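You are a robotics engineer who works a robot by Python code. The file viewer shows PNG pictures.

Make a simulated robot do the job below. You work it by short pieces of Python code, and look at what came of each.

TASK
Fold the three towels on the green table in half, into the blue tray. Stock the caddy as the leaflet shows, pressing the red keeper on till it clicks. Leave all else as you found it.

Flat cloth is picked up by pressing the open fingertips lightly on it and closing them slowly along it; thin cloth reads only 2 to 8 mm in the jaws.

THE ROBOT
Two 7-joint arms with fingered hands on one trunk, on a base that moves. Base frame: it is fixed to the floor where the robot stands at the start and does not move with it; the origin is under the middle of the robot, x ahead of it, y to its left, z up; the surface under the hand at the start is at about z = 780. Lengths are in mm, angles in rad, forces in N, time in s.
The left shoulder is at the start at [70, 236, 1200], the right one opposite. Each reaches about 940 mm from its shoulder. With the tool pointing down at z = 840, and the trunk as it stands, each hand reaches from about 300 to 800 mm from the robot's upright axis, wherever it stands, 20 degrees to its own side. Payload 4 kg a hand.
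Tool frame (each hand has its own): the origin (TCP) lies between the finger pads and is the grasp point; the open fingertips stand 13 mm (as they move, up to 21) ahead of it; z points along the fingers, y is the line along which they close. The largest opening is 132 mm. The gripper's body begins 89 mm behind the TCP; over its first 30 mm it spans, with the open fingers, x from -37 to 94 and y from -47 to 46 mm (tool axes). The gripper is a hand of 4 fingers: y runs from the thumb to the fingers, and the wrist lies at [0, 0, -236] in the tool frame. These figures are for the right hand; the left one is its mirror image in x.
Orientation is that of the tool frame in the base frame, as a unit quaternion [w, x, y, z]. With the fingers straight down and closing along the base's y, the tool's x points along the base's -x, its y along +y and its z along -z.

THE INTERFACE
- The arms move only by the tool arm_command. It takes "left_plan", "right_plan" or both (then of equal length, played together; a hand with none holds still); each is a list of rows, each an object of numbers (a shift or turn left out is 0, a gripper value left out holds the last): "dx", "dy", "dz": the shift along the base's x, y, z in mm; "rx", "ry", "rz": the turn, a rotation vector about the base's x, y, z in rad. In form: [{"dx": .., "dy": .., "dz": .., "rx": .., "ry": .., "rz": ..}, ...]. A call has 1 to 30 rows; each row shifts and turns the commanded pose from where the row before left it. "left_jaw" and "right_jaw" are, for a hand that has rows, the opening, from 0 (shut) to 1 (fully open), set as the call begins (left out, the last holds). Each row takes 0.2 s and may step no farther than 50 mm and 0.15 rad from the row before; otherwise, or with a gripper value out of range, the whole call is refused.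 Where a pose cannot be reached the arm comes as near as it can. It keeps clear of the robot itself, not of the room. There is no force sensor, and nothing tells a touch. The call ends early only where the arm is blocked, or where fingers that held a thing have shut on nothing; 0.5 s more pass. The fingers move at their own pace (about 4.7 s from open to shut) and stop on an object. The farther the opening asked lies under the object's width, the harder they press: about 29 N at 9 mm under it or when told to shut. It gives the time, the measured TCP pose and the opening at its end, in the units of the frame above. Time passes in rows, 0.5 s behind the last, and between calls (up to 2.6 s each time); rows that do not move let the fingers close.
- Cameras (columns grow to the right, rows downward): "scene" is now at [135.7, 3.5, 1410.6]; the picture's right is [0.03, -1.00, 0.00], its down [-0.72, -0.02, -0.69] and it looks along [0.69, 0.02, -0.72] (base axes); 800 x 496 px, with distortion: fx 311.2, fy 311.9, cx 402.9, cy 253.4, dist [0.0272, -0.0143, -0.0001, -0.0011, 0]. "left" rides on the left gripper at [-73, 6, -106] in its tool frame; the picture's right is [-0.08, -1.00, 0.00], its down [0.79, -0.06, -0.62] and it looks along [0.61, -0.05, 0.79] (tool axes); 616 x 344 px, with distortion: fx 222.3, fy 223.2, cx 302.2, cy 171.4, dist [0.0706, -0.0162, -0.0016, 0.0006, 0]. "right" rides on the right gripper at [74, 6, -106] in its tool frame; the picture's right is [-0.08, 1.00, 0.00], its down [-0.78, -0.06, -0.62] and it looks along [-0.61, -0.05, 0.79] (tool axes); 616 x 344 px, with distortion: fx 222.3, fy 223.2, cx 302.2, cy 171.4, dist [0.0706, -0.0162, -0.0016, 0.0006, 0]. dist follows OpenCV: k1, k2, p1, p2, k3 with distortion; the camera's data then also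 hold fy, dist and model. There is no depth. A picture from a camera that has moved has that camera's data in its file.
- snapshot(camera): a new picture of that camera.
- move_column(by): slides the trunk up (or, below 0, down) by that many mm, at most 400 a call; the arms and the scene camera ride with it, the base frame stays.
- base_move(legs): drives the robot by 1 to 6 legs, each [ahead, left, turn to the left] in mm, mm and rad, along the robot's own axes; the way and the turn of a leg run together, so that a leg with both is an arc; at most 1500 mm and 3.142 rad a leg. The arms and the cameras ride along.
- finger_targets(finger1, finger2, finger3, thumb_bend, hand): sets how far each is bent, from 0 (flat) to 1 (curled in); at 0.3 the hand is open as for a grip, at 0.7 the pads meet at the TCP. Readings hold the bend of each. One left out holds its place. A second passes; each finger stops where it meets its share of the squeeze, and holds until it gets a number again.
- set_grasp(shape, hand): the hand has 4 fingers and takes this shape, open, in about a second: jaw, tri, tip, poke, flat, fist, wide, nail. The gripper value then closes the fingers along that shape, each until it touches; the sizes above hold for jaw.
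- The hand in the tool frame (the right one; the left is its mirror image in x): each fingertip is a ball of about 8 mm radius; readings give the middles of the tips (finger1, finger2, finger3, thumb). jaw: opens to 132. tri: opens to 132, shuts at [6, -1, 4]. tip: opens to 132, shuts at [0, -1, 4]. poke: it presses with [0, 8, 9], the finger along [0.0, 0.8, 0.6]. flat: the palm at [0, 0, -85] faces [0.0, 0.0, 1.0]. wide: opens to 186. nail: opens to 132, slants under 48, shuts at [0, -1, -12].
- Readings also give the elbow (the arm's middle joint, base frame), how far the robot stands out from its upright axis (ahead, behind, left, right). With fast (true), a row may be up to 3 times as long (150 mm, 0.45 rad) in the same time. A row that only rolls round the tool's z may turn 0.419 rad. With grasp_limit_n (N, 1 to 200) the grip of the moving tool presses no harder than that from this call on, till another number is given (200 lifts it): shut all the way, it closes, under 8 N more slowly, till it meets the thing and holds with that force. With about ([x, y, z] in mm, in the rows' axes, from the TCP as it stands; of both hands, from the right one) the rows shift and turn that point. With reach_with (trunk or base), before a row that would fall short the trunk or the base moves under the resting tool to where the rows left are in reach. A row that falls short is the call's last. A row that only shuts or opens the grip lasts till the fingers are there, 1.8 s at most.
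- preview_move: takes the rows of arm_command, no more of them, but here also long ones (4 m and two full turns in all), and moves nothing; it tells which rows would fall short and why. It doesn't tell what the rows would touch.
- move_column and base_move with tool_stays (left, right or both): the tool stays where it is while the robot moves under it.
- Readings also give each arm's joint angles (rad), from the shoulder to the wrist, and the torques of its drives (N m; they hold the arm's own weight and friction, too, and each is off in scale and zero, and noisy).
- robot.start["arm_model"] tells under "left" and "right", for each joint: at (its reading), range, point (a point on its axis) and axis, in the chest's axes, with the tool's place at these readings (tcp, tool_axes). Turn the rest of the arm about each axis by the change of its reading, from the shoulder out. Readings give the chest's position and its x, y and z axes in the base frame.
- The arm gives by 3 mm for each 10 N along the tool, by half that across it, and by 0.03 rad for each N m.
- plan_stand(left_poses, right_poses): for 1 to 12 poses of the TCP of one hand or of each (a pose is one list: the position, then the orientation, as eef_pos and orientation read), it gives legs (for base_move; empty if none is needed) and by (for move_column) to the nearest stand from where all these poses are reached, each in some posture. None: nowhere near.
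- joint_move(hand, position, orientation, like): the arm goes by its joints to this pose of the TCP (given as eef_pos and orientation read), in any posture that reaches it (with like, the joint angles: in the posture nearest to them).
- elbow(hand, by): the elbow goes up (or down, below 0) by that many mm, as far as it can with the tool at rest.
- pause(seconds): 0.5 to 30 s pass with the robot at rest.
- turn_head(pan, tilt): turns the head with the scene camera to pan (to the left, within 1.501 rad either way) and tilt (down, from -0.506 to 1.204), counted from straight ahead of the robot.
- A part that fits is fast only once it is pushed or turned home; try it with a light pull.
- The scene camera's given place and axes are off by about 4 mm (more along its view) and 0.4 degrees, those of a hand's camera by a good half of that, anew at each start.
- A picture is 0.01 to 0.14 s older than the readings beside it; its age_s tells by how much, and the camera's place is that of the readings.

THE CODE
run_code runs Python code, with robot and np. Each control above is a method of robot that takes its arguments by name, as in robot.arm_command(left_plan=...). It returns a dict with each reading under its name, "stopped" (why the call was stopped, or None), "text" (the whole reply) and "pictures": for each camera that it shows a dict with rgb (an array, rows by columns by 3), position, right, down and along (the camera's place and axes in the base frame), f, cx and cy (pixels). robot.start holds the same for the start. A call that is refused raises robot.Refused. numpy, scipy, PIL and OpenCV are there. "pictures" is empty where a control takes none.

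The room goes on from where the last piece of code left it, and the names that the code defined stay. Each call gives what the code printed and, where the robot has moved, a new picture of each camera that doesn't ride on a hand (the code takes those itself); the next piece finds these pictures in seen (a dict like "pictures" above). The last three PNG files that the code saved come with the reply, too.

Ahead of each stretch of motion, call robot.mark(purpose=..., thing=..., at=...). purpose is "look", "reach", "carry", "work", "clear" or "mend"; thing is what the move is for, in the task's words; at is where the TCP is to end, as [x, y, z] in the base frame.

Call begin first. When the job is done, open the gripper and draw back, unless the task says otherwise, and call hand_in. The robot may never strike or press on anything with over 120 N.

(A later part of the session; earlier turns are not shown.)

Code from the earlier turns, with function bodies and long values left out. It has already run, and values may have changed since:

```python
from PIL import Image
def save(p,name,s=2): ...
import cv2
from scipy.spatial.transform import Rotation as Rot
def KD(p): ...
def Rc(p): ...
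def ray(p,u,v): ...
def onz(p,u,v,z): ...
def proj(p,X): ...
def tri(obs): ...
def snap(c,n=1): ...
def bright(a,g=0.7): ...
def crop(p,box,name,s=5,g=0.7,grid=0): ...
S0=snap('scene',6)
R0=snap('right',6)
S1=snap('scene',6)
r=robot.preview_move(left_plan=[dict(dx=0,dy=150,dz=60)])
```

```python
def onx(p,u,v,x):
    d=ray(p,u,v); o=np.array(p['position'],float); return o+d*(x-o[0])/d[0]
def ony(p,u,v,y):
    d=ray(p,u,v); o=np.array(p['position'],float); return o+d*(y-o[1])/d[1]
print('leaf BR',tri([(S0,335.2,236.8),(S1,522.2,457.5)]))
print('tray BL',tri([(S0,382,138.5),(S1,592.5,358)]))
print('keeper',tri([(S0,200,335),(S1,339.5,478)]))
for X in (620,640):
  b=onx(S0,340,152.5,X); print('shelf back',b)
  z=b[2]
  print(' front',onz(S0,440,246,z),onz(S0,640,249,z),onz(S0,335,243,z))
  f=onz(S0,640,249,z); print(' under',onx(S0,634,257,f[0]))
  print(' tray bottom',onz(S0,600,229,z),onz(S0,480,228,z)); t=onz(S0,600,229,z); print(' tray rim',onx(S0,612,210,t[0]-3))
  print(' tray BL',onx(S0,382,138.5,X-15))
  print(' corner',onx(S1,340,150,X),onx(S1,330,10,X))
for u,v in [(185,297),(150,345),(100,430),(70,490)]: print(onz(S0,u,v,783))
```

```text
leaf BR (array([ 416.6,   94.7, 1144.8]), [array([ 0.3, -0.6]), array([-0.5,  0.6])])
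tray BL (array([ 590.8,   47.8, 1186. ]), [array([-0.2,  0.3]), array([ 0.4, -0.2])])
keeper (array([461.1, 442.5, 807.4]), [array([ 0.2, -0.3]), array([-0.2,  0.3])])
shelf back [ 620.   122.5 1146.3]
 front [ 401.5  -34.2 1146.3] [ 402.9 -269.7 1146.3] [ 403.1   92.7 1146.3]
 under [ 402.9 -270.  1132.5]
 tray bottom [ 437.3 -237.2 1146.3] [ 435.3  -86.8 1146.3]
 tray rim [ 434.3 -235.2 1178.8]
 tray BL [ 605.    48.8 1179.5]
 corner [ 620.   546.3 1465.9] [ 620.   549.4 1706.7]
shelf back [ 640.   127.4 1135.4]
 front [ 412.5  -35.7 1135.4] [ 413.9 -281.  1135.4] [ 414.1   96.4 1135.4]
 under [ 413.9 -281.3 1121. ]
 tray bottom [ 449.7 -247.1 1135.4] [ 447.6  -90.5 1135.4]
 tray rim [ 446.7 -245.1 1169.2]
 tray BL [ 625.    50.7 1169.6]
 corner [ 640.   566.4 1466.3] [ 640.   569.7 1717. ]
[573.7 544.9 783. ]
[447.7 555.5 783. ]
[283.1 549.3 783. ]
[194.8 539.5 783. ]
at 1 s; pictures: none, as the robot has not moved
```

```python
from scipy.optimize import least_squares
AM=robot.start['arm_model']
def rotm(ax,a):
    x,y,z=ax; K=np.array([[0,-z,y],[z,0,-x],[-y,x,0]]); return np.eye(3)+np.sin(a)*K+(1-np.cos(a))*K@K
MOD={h:dict(at=np.array(AM[h]['at']),pt=np.array(AM[h]['point']),ax=np.array([np.array(a)/np.linalg.norm(a) for a in AM[h]['axis']]),tcp=np.array(AM[h]['tcp']),R=np.array(AM[h]['tool_axes']).T,rng=np.array(AM[h]['range'])) for h in('left','right')}
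def fk(h,q):
    m=MOD[h];R=np.eye(3);t=np.zeros(3);pts=[];axs=[]
    for i in range(7):
        pts.append(R@m['pt'][i]+t);axs.append(R@m['ax'][i])
        Ri=rotm(m['ax'][i],q[i]-m['at'][i]); ti=m['pt'][i]-Ri@m['pt'][i]
        t=R@ti+t;R=R@Ri
    return R@m['tcp']+t,R@m['R'],np.array(pts),np.array(axs)
for h in('left','right'):
    p,R,pts,axs=fk(h,np.zeros(7)); print(h,p);print(np.round(R,2).tolist());print(pts);print(np.round(axs,2).tolist())
```

```text
left [  69.3  235.4 -941.6]
[[-0.0, 1.0, 0.0], [1.0, 0.0, 0.0], [0.0, 0.0, -1.0]]
[[  66.2  161.2    0.6]
 [  66.2  234.4    0.7]
 [  66.5  234.6 -103.5]
 [  98.7  234.8 -346.6]
 [  68.2  235.  -626.8]
 [  68.5  235.1 -705.3]
 [  68.7  235.2 -760.3]]
[[0.0, -1.0, -0.0], [1.0, -0.0, 0.0], [-0.0, -0.0, 1.0], [0.0, -1.0, -0.0], [1.0, 0.0, 0.0], [0.0, -1.0, -0.0], [-0.0, -0.0, 1.0]]
right [  69.4 -235.7 -942. ]
[[-0.0, 1.0, 0.0], [1.0, 0.0, 0.0], [0.0, 0.0, -1.0]]
[[  66.2 -163.4    0.3]
 [  66.3 -236.6    0.2]
 [  66.6 -236.6 -104. ]
 [  98.9 -236.3 -347. ]
 [  68.4 -236.  -627.2]
 [  68.7 -236.1 -705.7]
 [  68.8 -236.  -760.7]]
[[0.0, -1.0, -0.0], [-1.0, 0.0, -0.0], [0.0, 0.0, -1.0], [-0.0, -1.0, -0.0], [-1.0, 0.0, -0.0], [-0.0, -1.0, -0.0], [0.0, 0.0, -1.0]]
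at 1 s; pictures: none, as the robot has not moved
```

```python
def ik(h,p,R,q0,elb=None,w=0.02,n=60):
    m=MOD[h];lo=m['rng'][:,0]+0.03;hi=m['rng'][:,1]-0.03
    q0=np.clip(q0,lo+1e-4,hi-1e-4)
    def f(q):
        P,RR,pts,_=fk(h,q)
        e=[P-p,300*Rot.from_matrix(RR@R.T).as_rotvec()]
        if elb is None: e.append((q-q0)*1.0)
        else: e.append((pts[3]-elb)*w)
        return np.concatenate(e)
    s=least_squares(f,q0,bounds=(lo,hi),max_nfev=n)
    return s.x,np.linalg.norm(s.fun[:6])
def TR(z,y):
    z=np.array(z,float);z/=np.linalg.norm(z);y=np.array(y,float);y=y-z*(y@z);y/=np.linalg.norm(y)
    return np.array([np.cross(y,z),y,z]).T
def quat(R):
    q=Rot.from_matrix(R).as_quat(); return [q[3],q[0],q[1],q[2]]
def qR(q): return Rot.from_quat([q[1],q[2],q[3],q[0]]).as_matrix()
def explore(h,P,R,base,dz=0,head=0,verbose=True):
    C=Rot.from_euler('z',head).as_matrix(); c=np.array([base[0]+2,base[1],1199.6+dz])
    p=C.T@(np.array(P)-c);RR=C.T@R; s=1 if h=='left' else -1
    out=[]
    for e in [(150,236,-330),(250,330,-250),(250,450,-150),(300,450,0),(350,300,150)]:
        best=None
        for q7 in(-1.5,1.5):
            q,err=ik(h,p,RR,np.array([.6,.3,-.3,1.5,0,-.8,q7]),np.array(e)*[1,s,1],0.005)
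            if best is None or err<best[1]: best=(q,err)
            if err<1:break
        q,err=best;pts=fk(h,q)[2]@C.T+c
        out.append((q,err,pts))
        if verbose: print('  ',h,'err %.0f'%err,np.round(q,2).tolist(),'elb',np.round(pts[3]),'J5',np.round(pts[4]))
    return out
RL=TR([0,0,-1],[1,0,0]);RRt=TR([0,0,-1],[-1,0,0])
for base in[(-120,100)]:
  for n,yc in dict(pink=-160,yellow=115,grey=398).items():
    print(n,base);explore('left',[315,yc+85,795],RL,base);explore('right',[315,yc-85,795],RRt,base)
```

```text
pink (-120, 100)
   left err 0 [0.42, -0.37, -0.84, 1.42, 0.23, -1.98, 0.69] elb [ 97. 187. 921.] J5 [ 259.  -29. 1000.]
   left err 0 [0.42, -0.37, -0.85, 1.42, 0.23, -1.98, 0.69] elb [ 97. 187. 921.] J5 [ 259.  -29. 1000.]
   left err 0 [0.42, -0.37, -0.85, 1.42, 0.23, -1.98, 0.69] elb [ 97. 187. 921.] J5 [ 259.  -29. 1000.]
   left err 0 [0.42, -0.37, -0.85, 1.42, 0.23, -1.98, 0.69] elb [ 97. 187. 921.] J5 [ 259.  -29. 1000.]
   left err 0 [0.42, -0.37, -0.85, 1.42, 0.23, -1.98, 0.69] elb [ 97. 187. 921.] J5 [ 259.  -29. 1000.]
   right err 0 [1.27, 1.14, -1.5, 1.96, -1.44, -0.19, -0.77] elb [ 116. -439. 1151.] J5 [ 325. -255. 1108.]
   right err 0 [1.27, 1.14, -1.5, 1.96, -1.44, -0.19, -0.77] elb [ 116. -439. 1151.] J5 [ 325. -255. 1108.]
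   right err 0 [1.27, 1.14, -1.5, 1.96, -1.44, -0.19, -0.77] elb [ 116. -439. 1151.] J5 [ 325. -255. 1108.]
   right err 0 [1.76, 1.08, -2.13, 1.99, -1.18, -0.07, -0.7] elb [ 134. -431. 1219.] J5 [ 319. -249. 1110.]
   right err 0 [1.99, 0.98, -2.46, 2.01, -0.99, -0.01, -0.65] elb [ 150. -414. 1263.] J5 [ 315. -245. 1110.]
yellow (-120, 100)
   left err 42 [0.02, -0.01, -0.35, 2.05, 0.0, -1.98, 0.35] elb [-13. 320. 854.] J5 [230. 231. 964.]
   left err 42 [0.02, -0.01, -0.35, 2.05, 0.0, -1.98, 0.35] elb [-13. 321. 854.] J5 [230. 231. 964.]
   left err 42 [0.02, -0.01, -0.35, 2.05, 0.0, -1.98, 0.35] elb [-13. 321. 854.] J5 [230. 231. 964.]
   left err 42 [0.02, -0.01, -0.35, 2.05, 0.0, -1.98, 0.35] elb [-13. 321. 854.] J5 [230. 231. 964.]
   left err 42 [0.02, -0.01, -0.35, 2.05, 0.0, -1.98, 0.35] elb [-13. 321. 854.] J5 [230. 231. 964.]
   right err 41 [0.06, -0.03, -0.43, 2.01, 0.0, -1.98, -2.71] elb [  -2. -114.  855.] J5 [234.  -6. 964.]
   right err 41 [0.06, -0.03, -0.43, 2.01, 0.0, -1.98, -2.71] elb [  -2. -114.  855.] J5 [234.  -6. 964.]
   right err 41 [0.06, -0.03, -0.43, 2.01, 0.0, -1.98, -2.71] elb [  -2. -114.  855.] J5 [234.  -6. 964.]
   right err 41 [0.06, -0.03, -0.43, 2.01, 0.0, -1.98, -2.71] elb [  -2. -114.  855.] J5 [234.  -6. 964.]
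   right err 41 [0.06, -0.03, -0.43, 2.01, 0.0, -1.98, -2.71] elb [  -2. -114.  855.] J5 [234.  -6. 964.]
grey (-120, 100)
   left err 0 [1.2, 1.21, -1.41, 1.91, -1.44, -0.18, 2.25] elb [  92.  648. 1151.] J5 [ 324.  494. 1108.]
   left err 0 [1.2, 1.21, -1.41, 1.91, -1.44, -0.18, 2.25] elb [  92.  648. 1151.] J5 [ 324.  494. 1108.]
   left err 0 [1.2, 1.21, -1.41, 1.91, -1.44, -0.18, 2.25] elb [  92.  648. 1151.] J5 [ 324.  494. 1108.]
   left err 0 [1.59, 1.2, -1.9, 1.93, -1.28, -0.1, 2.29] elb [ 103.  647. 1194.] J5 [ 320.  489. 1109.]
   left err 0 [1.86, 1.14, -2.26, 1.95, -1.13, -0.04, 2.33] elb [ 114.  640. 1230.] J5 [ 317.  485. 1110.]
   right err 22 [0.52, -0.37, -1.06, 1.34, 0.74, -1.98, -2.76] elb [120.  15. 937.] J5 [234. 265. 998.]
   right err 22 [0.52, -0.37, -1.06, 1.34, 0.74, -1.98, -2.76] elb [120.  15. 937.] J5 [234. 265. 998.]
   right err 22 [0.52, -0.37, -1.06, 1.34, 0.74, -1.98, -2.76] elb [120.  15. 937.] J5 [234. 265. 998.]
   right err 22 [0.52, -0.37, -1.06, 1.34, 0.74, -1.98, -2.76] elb [120.  15. 937.] J5 [234. 265. 998.]
   right err 22 [0.52, -0.37, -1.06, 1.34, 0.74, -1.98, -2.76] elb [120.  15. 937.] J5 [234. 265. 998.]
at 1 s; pictures: none, as the robot has not moved
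```

```python
def jac(h,q):
    P,R,pts,axs=fk(h,q)
    J=np.vstack([np.cross(axs,P-pts).T,300*axs.T]); return P,R,pts,J
def ikf(h,p,R,q0,it=60,marg=0.03):
    m=MOD[h];lo=m['rng'][:,0]+marg;hi=m['rng'][:,1]-marg
    q=np.clip(np.array(q0,float),lo,hi)
    for i in range(it):
        P,RR,pts,J=jac(h,q)
        e=np.concatenate([p-P,300*Rot.from_matrix(R@RR.T).as_rotvec()]);n=np.linalg.norm(e)
        if n<0.2:break
        if n>100:e*=100/n
        J=J.copy()
        for k in range(3):
            dq=J.T@np.linalg.solve(J@J.T+100*np.eye(6),e)
            bad=((q<=lo+1e-6)&(dq<0))|((q>=hi-1e-6)&(dq>0))
            if not bad.any():break
            J[:,bad]=0
        q=np.clip(q+dq,lo,hi)
    return q,n
rng=np.random.default_rng(0)
def sols(h,P,R,base,dz=0,head=0,N=40):
    C=Rot.from_euler('z',head).as_matrix(); c=np.array([base[0]+2,base[1],1199.6+dz])
    p=C.T@(np.array(P)-c);RR=C.T@R;out=[]
    for i in range(N):
        q0=np.array([rng.uniform(-.2,2.2),rng.uniform(-.3,1.3),rng.uniform(-2,1),rng.uniform(.8,2.3),rng.uniform(-1.2,1),rng.uniform(-1.8,.5),rng.uniform(-2.5,2.5)])
        q,e=ikf(h,p,RR,q0,40)
        if e<0.5:
            pts=fk(h,q)[2]@C.T+c; mg=np.min(np.minimum(q-MOD[h]['rng'][:,0],MOD[h]['rng'][:,1]-q))
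            out.append((q,pts,mg))
    out.sort(key=lambda s:s[1][3][2]); return out
def show(h,P,R,base,dz=0,head=0,N=40):
    o=sols(h,P,R,base,dz,head,N)
    if not o: print('  ',h,'NONE');return
    b=max(o,key=lambda s:s[2])
    for t,s in(('low',o[0]),('best',b),('high',o[-1])): print('  ',h,t,'mg %.2f'%s[2],np.round(s[0],2).tolist(),'elb',np.round(s[1][3]),'J5',np.round(s[1][4]))
    return b
for base,dz in[((-100,100),200)]:
  for n,yc in dict(pink=-160,yellow=115,grey=398).items():
    print(n,base,dz);show('left',[315,yc+85,795],RL,base,dz);show('right',[315,yc-85,795],RRt,base,dz)
```

```text
pink (-100, 100) 200
   left low mg 0.06 [0.32, -0.34, -0.81, 0.99, -0.11, -1.45, 0.97] elb [  91.  197. 1104.] J5 [ 271.  -11. 1041.]
   left best mg 0.08 [0.47, -0.32, -0.83, 0.86, -0.74, -1.36, 1.59] elb [ 133.  202. 1123.] J5 [ 317.    2. 1048.]
   left high mg 0.03 [0.81, -0.37, -1.35, 0.62, -1.15, -0.78, 2.31] elb [ 200.  180. 1190.] J5 [ 352.  -34. 1087.]
   right low mg 0.11 [-0.08, -0.03, 0.32, 1.68, -0.07, -1.6, 2.89] elb [ -28. -137. 1051.] J5 [ 239. -226. 1029.]
   right best mg 0.61 [1.14, 0.95, -1.95, 1.62, -0.84, -0.28, -0.95] elb [ 169. -401. 1294.] J5 [ 328. -263. 1107.]
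   right high mg 0.03 [1.48, 0.76, -2.54, 1.66, -0.55, -0.14, -0.72] elb [ 228. -363. 1350.] J5 [ 323. -252. 1109.]
yellow (-100, 100) 200
   left low mg 0.41 [-0.05, 0.02, -0.37, 1.66, 0.02, -1.6, 0.36] elb [ -20.  330. 1052.] J5 [ 241.  227. 1029.]
   left best mg 0.41 [-0.05, 0.02, -0.37, 1.66, 0.01, -1.6, 0.36] elb [ -20.  330. 1052.] J5 [ 242.  228. 1029.]
   left high mg 0.36 [1.03, 0.43, -1.78, 1.54, -1.11, -0.47, 2.63] elb [ 247.  450. 1226.] J5 [ 346.  218. 1101.]
   right low mg 0.40 [-0.02, 0.0, -0.42, 1.62, -0.12, -1.6, -2.6] elb [  -9. -125. 1052.] J5 [ 248.  -11. 1029.]
   right best mg 0.44 [1.25, 0.25, -2.12, 1.54, -0.93, -0.29, -0.29] elb [ 289. -197. 1276.] J5 [ 336.   24. 1107.]
   right high mg 0.03 [1.47, 0.03, -2.54, 1.58, -0.6, -0.1, -0.02] elb [ 312. -129. 1342.] J5 [ 323.   30. 1109.]
grey (-100, 100) 200
   left low mg 0.39 [-0.04, -0.02, 0.4, 1.64, 0.02, -1.6, -0.42] elb [ -15.  342. 1052.] J5 [ 243.  451. 1029.]
   left best mg 0.62 [1.08, 1.02, -1.87, 1.57, -0.85, -0.25, 2.07] elb [ 147.  614. 1295.] J5 [ 324.  500. 1107.]
   left high mg 0.62 [1.08, 1.02, -1.87, 1.57, -0.85, -0.25, 2.07] elb [ 147.  614. 1295.] J5 [ 324.  500. 1107.]
   right NONE
at 1 s; pictures: none, as the robot has not moved
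```

```python
def tiltR(th,sg=1,yaw=0):
    R=TR([np.sin(th),0,-np.cos(th)],sg*np.array([np.cos(th),0,np.sin(th)]))
    return Rot.from_euler('z',yaw).as_matrix()@R
base=(-110,30);dz=250
for th in(0.5,0.9):
 for P in([380,0,1330],[590,0,1320],[470,0,1165]):
  print(th,P);show('left',np.array(P)+[0,-13,0],tiltR(th,1),base,dz,N=20);show('right',np.array(P)+[0,-183,0],tiltR(th,-1),base,dz,N=20)
```

```text
0.5 [380, 0, 1330]
   left low mg 0.09 [2.25, 0.09, -1.73, 1.94, -1.37, 0.12, -2.86] elb [ 232.  264. 1666.] J5 [ 222.  -10. 1602.]
   left best mg 0.09 [2.25, 0.09, -1.73, 1.94, -1.37, 0.12, -2.86] elb [ 232.  264. 1666.] J5 [ 222.  -10. 1602.]
   left high mg 0.09 [2.25, 0.09, -1.73, 1.94, -1.37, 0.12, -2.86] elb [ 232.  264. 1666.] J5 [ 222.  -10. 1602.]
   right low mg 0.03 [2.27, 0.88, -1.79, 2.34, -1.44, 0.05, -0.12] elb [ 150. -454. 1604.] J5 [ 226. -183. 1604.]
   right best mg 0.16 [2.57, 0.79, -2.16, 2.35, -1.18, 0.1, -0.1] elb [ 114. -436. 1661.] J5 [ 223. -182. 1602.]
   right high mg 0.16 [2.67, 0.74, -2.29, 2.35, -1.07, 0.11, -0.08] elb [ 100. -423. 1683.] J5 [ 221. -182. 1602.]
0.5 [590, 0, 1320]
   left low mg 0.09 [1.01, -0.29, -0.4, 1.34, -0.1, -1.92, 0.58] elb [ 253.  155. 1301.] J5 [ 435.   27. 1474.]
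   left best mg 0.09 [1.02, -0.27, -0.44, 1.34, -0.0, -1.92, 0.51] elb [ 255.  158. 1301.] J5 [ 433.   23. 1473.]
   left high mg 0.03 [1.9, -0.04, -1.63, 1.02, -1.43, -0.12, 2.63] elb [ 286.  220. 1560.] J5 [ 446.   -8. 1600.]
   right low mg 0.03 [1.86, 0.61, -1.57, 1.46, -1.44, -0.15, -0.73] elb [ 248. -380. 1538.] J5 [ 447. -191. 1600.]
   right best mg 0.39 [2.2, 0.53, -2.14, 1.55, -1.07, 0.13, -0.56] elb [ 220. -361. 1622.] J5 [ 432. -178. 1592.]
   right high mg 0.39 [2.2, 0.53, -2.14, 1.55, -1.07, 0.13, -0.56] elb [ 220. -361. 1622.] J5 [ 432. -178. 1592.]
0.5 [470, 0, 1165]
   left low mg 0.10 [0.51, -0.17, -0.55, 1.77, -0.43, -1.9, 0.97] elb [ 149.  189. 1168.] J5 [ 332.   48. 1330.]
   left best mg 0.12 [0.58, -0.07, -0.73, 1.79, 0.01, -1.89, 0.72] elb [ 167.  220. 1174.] J5 [ 319.   36. 1324.]
   left high mg 0.03 [2.34, -0.34, -2.54, 1.77, -0.5, 0.08, -2.7] elb [ 207.  133. 1656.] J5 [ 314.  -10. 1438.]
   right low mg 0.07 [0.34, -0.24, 0.2, 2.08, -0.61, -1.93, -2.81] elb [ 101. -129. 1141.] J5 [ 309. -207. 1315.]
   right best mg 0.16 [1.65, 0.84, -1.68, 2.02, -1.31, -0.43, -0.43] elb [ 214. -443. 1466.] J5 [ 349. -197. 1449.]
   right high mg 0.03 [2.25, 0.54, -2.54, 2.07, -0.71, -0.23, -0.22] elb [ 213. -370. 1624.] J5 [ 335. -187. 1448.]
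0.9 [380, 0, 1330]
   left NONE
   right NONE
0.9 [590, 0, 1320]
   left low mg 0.33 [0.91, -0.03, -0.73, 1.64, -0.12, -1.68, 0.85] elb [ 247.  233. 1258.] J5 [ 379.   45. 1421.]
   left best mg 0.33 [0.91, -0.03, -0.73, 1.64, -0.12, -1.68, 0.85] elb [ 247.  233. 1258.] J5 [ 379.   45. 1421.]
   left high mg 0.03 [2.45, -0.3, -2.54, 1.61, -0.61, -0.05, -2.82] elb [ 185.  145. 1687.] J5 [ 346.  -14. 1518.]
   right low mg 0.04 [0.61, -0.01, -0.03, 1.95, -0.16, -1.67, -2.96] elb [ 184. -203. 1184.] J5 [ 363. -197. 1402.]
   right best mg 0.46 [2.04, 0.77, -1.94, 1.89, -1.0, -0.49, -0.53] elb [ 204. -428. 1562.] J5 [ 371. -202. 1535.]
   right high mg 0.44 [2.17, 0.72, -2.12, 1.9, -0.9, -0.45, -0.48] elb [ 198. -415. 1593.] J5 [ 368. -198. 1534.]
0.9 [470, 0, 1165]
   left low mg 0.03 [0.59, -0.04, -0.7, 1.82, -1.44, -1.8, 2.11] elb [ 171.  232. 1176.] J5 [ 323.   53. 1332.]
   left best mg 0.35 [0.79, 0.26, -1.2, 1.94, -0.07, -1.66, 1.29] elb [ 211.  326. 1218.] J5 [ 277.   62. 1290.]
   left high mg 0.09 [1.81, -0.07, -2.03, 1.83, -1.37, -0.74, -2.74] elb [ 296.  213. 1519.] J5 [ 269.  -34. 1386.]
   right low mg 0.03 [0.05, 0.18, -0.28, 2.26, 0.5, -1.38, 2.97] elb [   8. -261. 1109.] J5 [ 226. -170. 1261.]
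   right best mg 0.28 [0.9, 0.94, -1.02, 2.23, -1.16, -1.09, -0.8] elb [ 145. -472. 1322.] J5 [ 286. -233. 1372.]
   right high mg 0.03 [2.11, 0.64, -2.54, 2.26, -0.62, -0.9, -0.28] elb [ 219. -400. 1577.] J5 [ 283. -200. 1389.]
at 1 s; pictures: none, as the robot has not moved
```

```python
def low(h,P,R,base,dz=0,head=0,pr=True,q0=None):
    C=Rot.from_euler('z',head).as_matrix(); c=np.array([base[0]+2,base[1],1199.6+dz])
    p=C.T@(np.array(P)-c);RR=C.T@R;best=None
    rg=MOD[h]['rng'];mid=rg.mean(1)
    for q7 in(0.4,-2.6,2.6):
        q=np.array([.3,.05,-.4,1.5,0,-1.5,q7]) if q0 is None else q0
        def f(q):
            PP,R2,pts,_=fk(h,q)
            mgn=np.minimum(q-rg[:,0],rg[:,1]-q)
            return np.concatenate([PP-p,300*Rot.from_matrix(R2@RR.T).as_rotvec(),3*np.maximum(0,0.4-mgn),[0.4*q[4]]])
        s=least_squares(f,np.clip(q,rg[:,0]+.02,rg[:,1]-.02),bounds=(rg[:,0]+.01,rg[:,1]-.01),max_nfev=60)
        if best is None or s.cost<best.cost:best=s
    q=best.x;pts=fk(h,q)[2]@C.T+c;mg=np.minimum(q-rg[:,0],rg[:,1]-q)
    if pr:print('  ',h,'err %.0f mg %.2f(j%d)'%(np.linalg.norm(best.fun[:6]),mg.min(),mg.argmin()+1),np.round(q,2).tolist(),'elb',np.round(pts[3]),'J5',np.round(pts[4]))
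    return q
base=(-150,0)
for dz in(150,250):
  for n,yc in dict(pink=-160,yellow=115).items():
    print(n,base,dz);low('left',[315,yc+85,795],RL,base,dz);low('right',[315,yc-85,795],RRt,base,dz);low('right',[315,yc-85,795],RL,base,dz)
dz=250
for th,P in[(0.6,[360,0,1150]),(1.1,[390,0,1320]),(1.1,[590,0,1320]),(0.8,[470,0,1165])]:
  print(th,P);low('left',np.array(P)+[0,-13,0],tiltR(th,1),base,dz);low('right',np.array(P)+[0,-183,0],tiltR(th,-1),base,dz)
```

```text
pink (-150, 0) 150
   left err 0 mg 0.20(j2) [0.26, -0.2, -0.65, 1.32, 0.04, -1.66, 0.63] elb [  31.  146. 1032.] J5 [ 252.  -29. 1025.]
   right err 0 mg 0.24(j6) [0.07, 0.12, -0.22, 1.67, 0.73, -1.76, 2.64] elb [ -27. -270. 1007.] J5 [ 247. -208. 1016.]
   right err 0 mg 0.27(j6) [0.02, 0.0, 0.02, 1.72, -0.0, -1.74, -0.02] elb [ -44. -237. 1003.] J5 [ 238. -243. 1018.]
yellow (-150, 0) 150
   left err 0 mg 0.27(j6) [0.02, -0.0, -0.09, 1.71, 0.0, -1.73, 0.08] elb [ -43.  231. 1004.] J5 [ 238.  206. 1018.]
   right err 0 mg 0.26(j2) [0.21, -0.14, -0.6, 1.43, 0.08, -1.68, -2.61] elb [  17. -171. 1022.] J5 [ 248.  -10. 1022.]
   right err 0 mg 0.27(j2) [0.22, -0.14, -0.62, 1.43, 0.16, -1.69, 0.47] elb [  18. -171. 1022.] J5 [ 246.   -5. 1022.]
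pink (-150, 0) 250
   left err 0 mg 0.24(j2) [0.47, -0.16, -0.75, 0.85, -0.68, -1.23, 1.4] elb [  94.  159. 1159.] J5 [ 302.   -2. 1057.]
   right err 0 mg 0.39(j7) [0.07, 0.08, 0.04, 1.38, -0.58, -1.43, -2.61] elb [ -26. -266. 1107.] J5 [ 248. -284. 1042.]
   right err 0 mg 0.40(j2) [0.03, 0.0, 0.02, 1.42, 0.0, -1.46, -0.02] elb [ -37. -238. 1104.] J5 [ 237. -243. 1040.]
yellow (-150, 0) 250
   left err 0 mg 0.40(j2) [0.04, -0.0, -0.09, 1.41, -0.01, -1.45, 0.1] elb [ -36.  231. 1105.] J5 [ 237.  208. 1040.]
   right err 0 mg 0.31(j2) [0.34, -0.09, -0.62, 1.04, -0.56, -1.34, -1.98] elb [  59. -186. 1135.] J5 [ 285.  -40. 1049.]
   right err 0 mg 0.31(j2) [0.34, -0.09, -0.62, 1.03, -0.57, -1.34, 1.17] elb [  60. -186. 1135.] J5 [ 285.  -40. 1050.]
0.6 [360, 0, 1150]
   left err 0 mg 0.11(j6) [0.48, 0.15, -0.89, 2.09, 0.0, -1.9, 0.9] elb [  97.  262. 1152.] J5 [ 203.   45. 1298.]
   right err 0 mg 0.17(j4) [0.04, -0.06, -0.06, 2.35, -0.37, -1.81, -2.77] elb [ -35. -212. 1105.] J5 [ 179. -211. 1289.]
1.1 [390, 0, 1320]
   left err 0 mg 0.08(j6) [0.97, 0.3, -1.18, 2.25, 0.0, -1.93, 1.19] elb [ 207.  310. 1270.] J5 [ 192.   55. 1391.]
   right err 8 mg 0.01(j4) [1.5, 0.86, -1.91, 2.5, 1.46, -1.72, -2.81] elb [ 166. -480. 1422.] J5 [ 164. -206. 1358.]
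1.1 [590, 0, 1320]
   left err 0 mg 0.56(j6) [0.97, 0.16, -0.91, 1.66, -0.0, -1.45, 0.92] elb [ 216.  267. 1271.] J5 [ 349.   49. 1389.]
   right err 0 mg 0.40(j7) [0.6, 0.19, -0.23, 1.89, -0.25, -1.36, -2.61] elb [ 139. -294. 1186.] J5 [ 335. -222. 1376.]
0.8 [470, 0, 1165]
   left err 0 mg 0.39(j6) [0.65, 0.2, -0.93, 1.87, 0.0, -1.62, 0.94] elb [ 143.  278. 1188.] J5 [ 271.   50. 1294.]
   right err 0 mg 0.39(j7) [0.22, 0.12, -0.14, 2.1, -0.35, -1.51, -2.61] elb [  27. -273. 1120.] J5 [ 250. -223. 1284.]
at 1 s; pictures: none, as the robot has not moved
```

```python
def st(r,keys=('left','right')):
    global LAST
    LAST=r
    print('stopped',r['stopped'],'t',r.get('clock'),'base',r.get('robot x, y, heading'),'chest',r.get('chest position'),'out',r.get('stands out'))
    for h in keys:
        print(' ',h,r[h+'_eef_pos'],r[h+'_orientation'],'open',r[h+'_opening'],'elb',r[h+'_elbow'],'\n     q',r[h+'_joint angles'],'tq',r[h+'_joint torques'])
robot.mark(purpose='reach',thing='yellow towel',at=[315,200,860])
r=robot.base_move(legs=[[-150,0,0]]);st(r)
r=robot.turn_head(pan=0.15,tilt=0.85)
S2=snap('scene',6);L2=snap('left',4);R2=snap('right',4)
r=robot.move_column(by=200);st(r)
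S3=snap('scene',6);L3=snap('left',4);R3=snap('right',4)
crop(S2,(0,0,800,496),'a.png',2,0.6,50);crop(S3,(0,0,800,496),'b.png',2,0.6,50);crop(R3,(0,0,616,344),'c.png',3,0.6,50)
```

```text
stopped stopped in leg 1: the robot was blocked (the scanner: something stands in an arm's way); the commanded pose is now the measured one t 6.1 base [-86.9, -0.6, 0.005] chest [-83.7, 1.1, 1199.5] out [460.0, 290.0, 510.0, 320.0]
  left [250.2, 171.1, 828.4] [-0.004, 0.0, 1.0, 0.003] open 131.8 elb [265.9, 436.0, 1230.1] 
     q [1.721, 0.693, -1.979, 2.402, -1.278, -0.143, -1.478] tq [13.17, -0.16, 2.88, 0.87, -0.04, 0.08, 0.09]
  right [245.2, 27.9, 962.7] [-0.004, -0.003, 1.0, -0.004] open 131.8 elb [295.1, -243.0, 1355.1] 
     q [2.044, 0.113, -1.723, 2.166, -1.225, 0.342, 2.07] tq [17.97, 1.71, 6.17, -3.14, 0.08, -0.05, 0.23]
stopped None t 10.5 base [-86.9, -0.6, 0.005] chest [-82.7, 1.3, 1399.2] out [470.0, 290.0, 510.0, 320.0]
  left [250.8, 171.8, 1027.3] [-0.005, 0.0, 1.0, 0.003] open 131.8 elb [266.0, 435.8, 1428.8] 
     q [1.717, 0.695, -1.979, 2.402, -1.278, -0.145, -1.48] tq [13.74, 0.34, 3.14, 1.03, -0.16, 0.17, 0.16]
  right [246.5, 27.8, 1162.2] [-0.004, -0.003, 1.0, -0.004] open 131.8 elb [295.0, -244.1, 1554.1] 
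     q [2.044, 0.113, -1.721, 2.166, -1.227, 0.342, 2.07] tq [18.64, 2.14, 6.08, -3.01, -0.02, 0.01, 0.24]
at 10 s; pictures: scene, a.png, b.png, c.png
```

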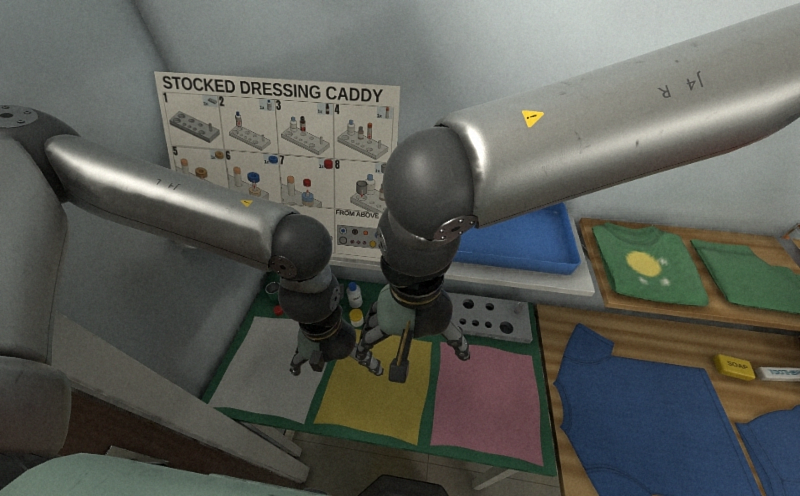

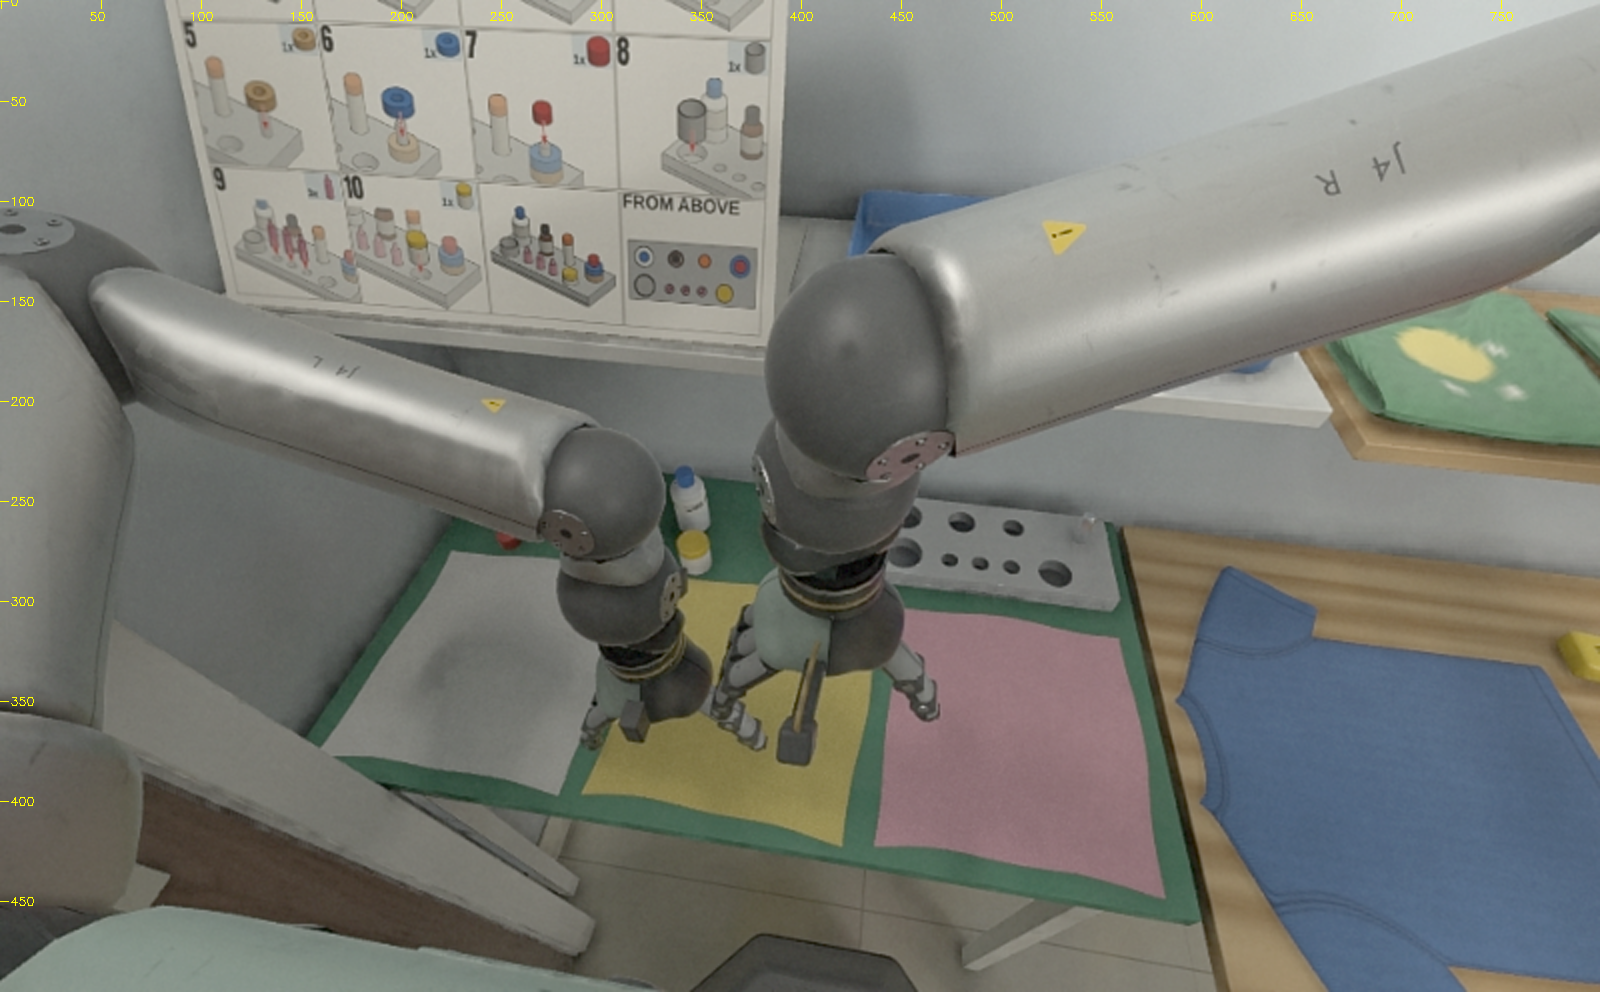

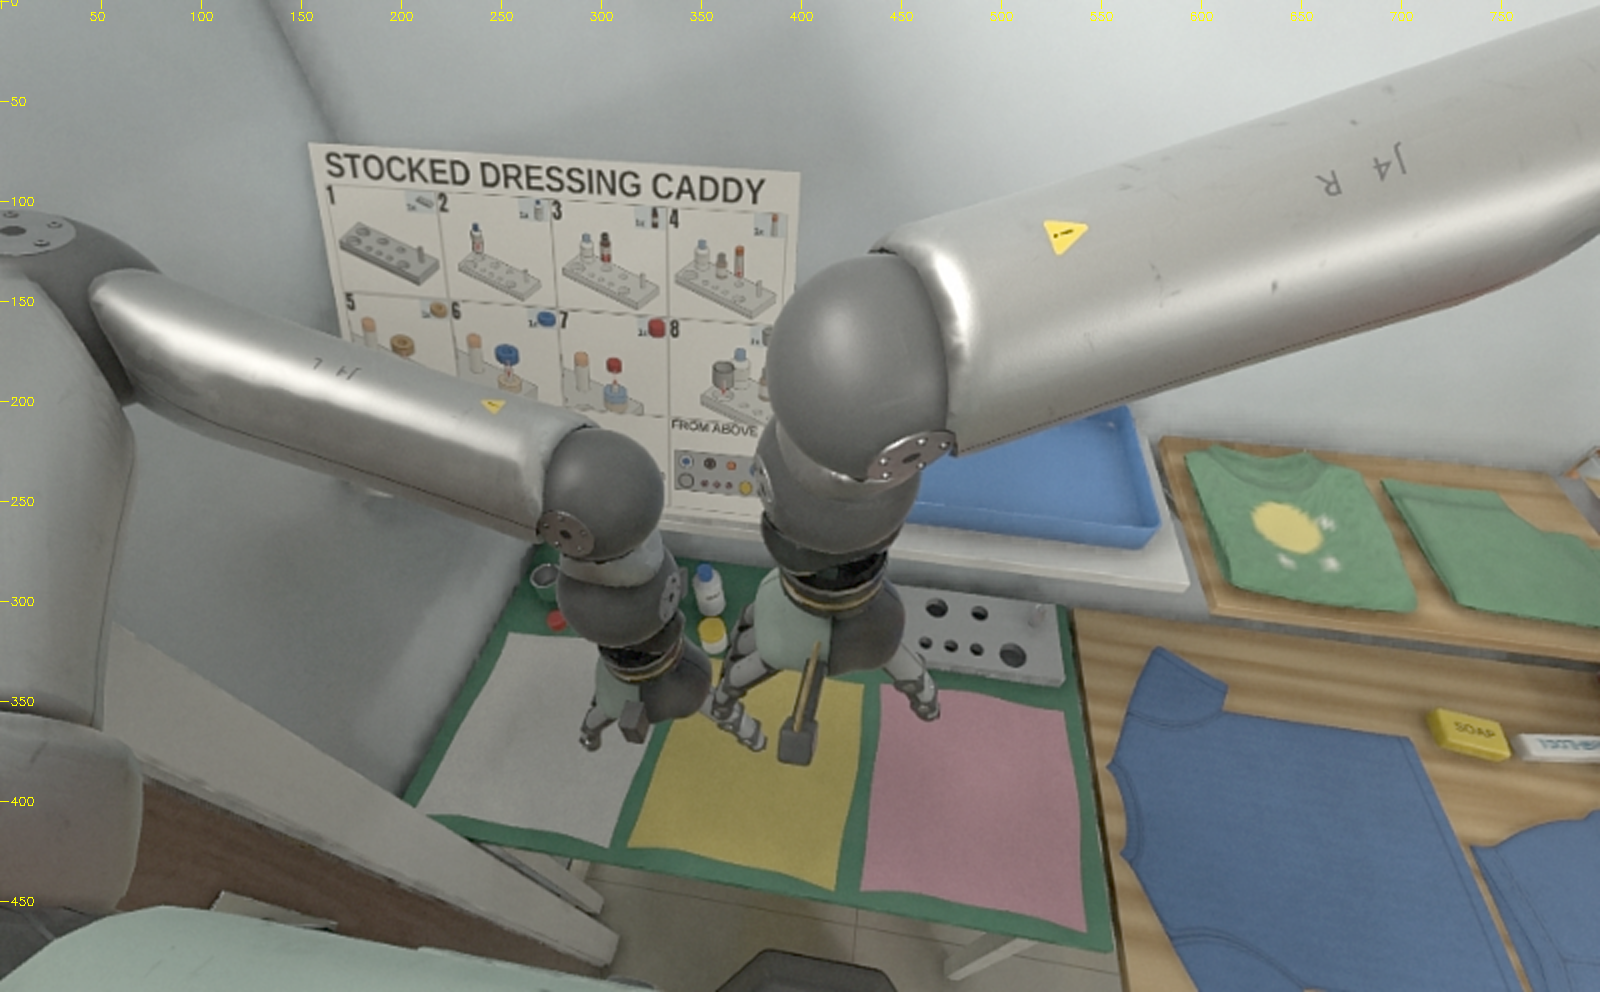

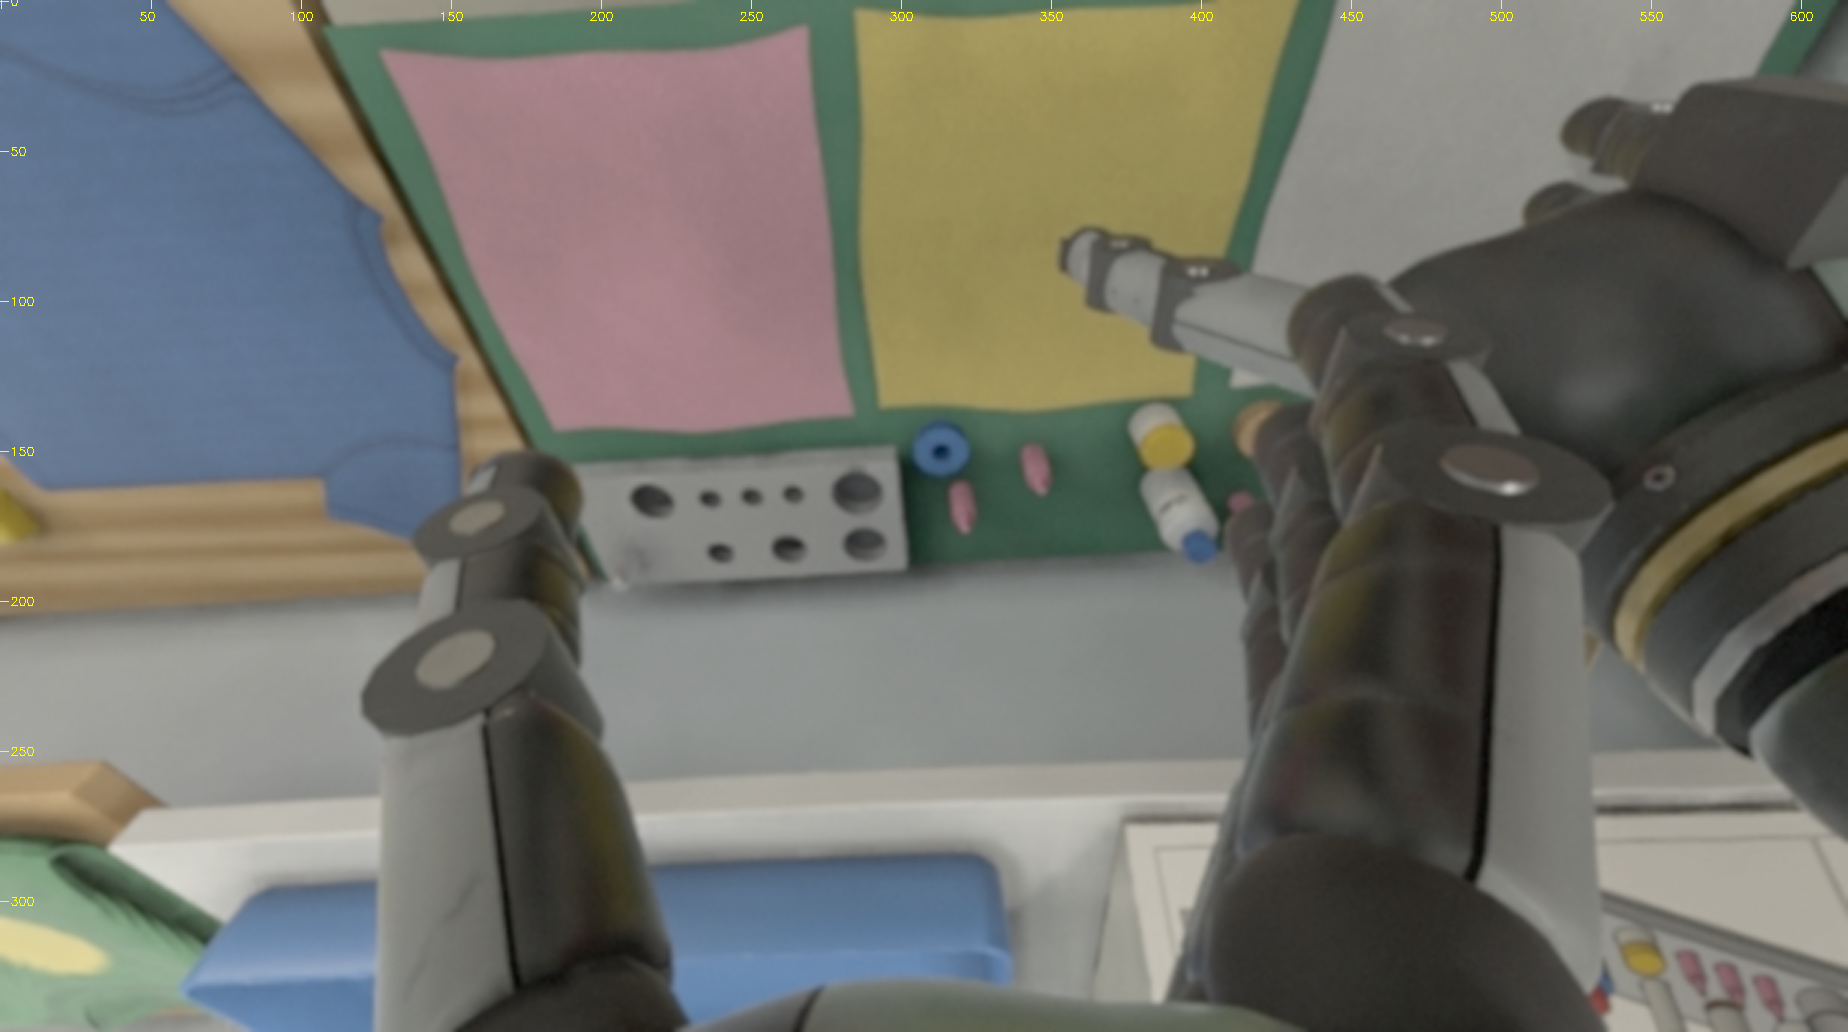

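```python
for n,(u,v) in dict(a=(297,462),b=(292,477),c=(288,443),d=(289,437),leg=(485,482),base=(380,468),base2=(445,478)).items(): print(n,onz(S2,u,v,0))
for n,(u,v) in dict(a=(309,469),b=(305,483),c=(300,457)).items(): print(n,onz(S3,u,v,0))
crop(S2,(0,280,330,496),'a.png',5,0.5,20)
crop(S2,(150,220,610,470),'b.png',4,0.6,20)
crop(S3,(190,190,610,480),'c.png',4,0.6,20)
```

```text
a [169.  434.1   0. ]
b [122.8 434.9   0. ]
c [222.6 491.9   0. ]
d [242.4 496.1   0. ]
leg [ 214.2 -264.     0. ]
base [197.1 121.9   0. ]
base2 [ 203.7 -119.5   -0. ]
a [171.  434.4   0. ]
b [123. 434.   0.]
c [206.2 488.    0. ]
at 10 s; pictures: a.png, b.png, c.png
```

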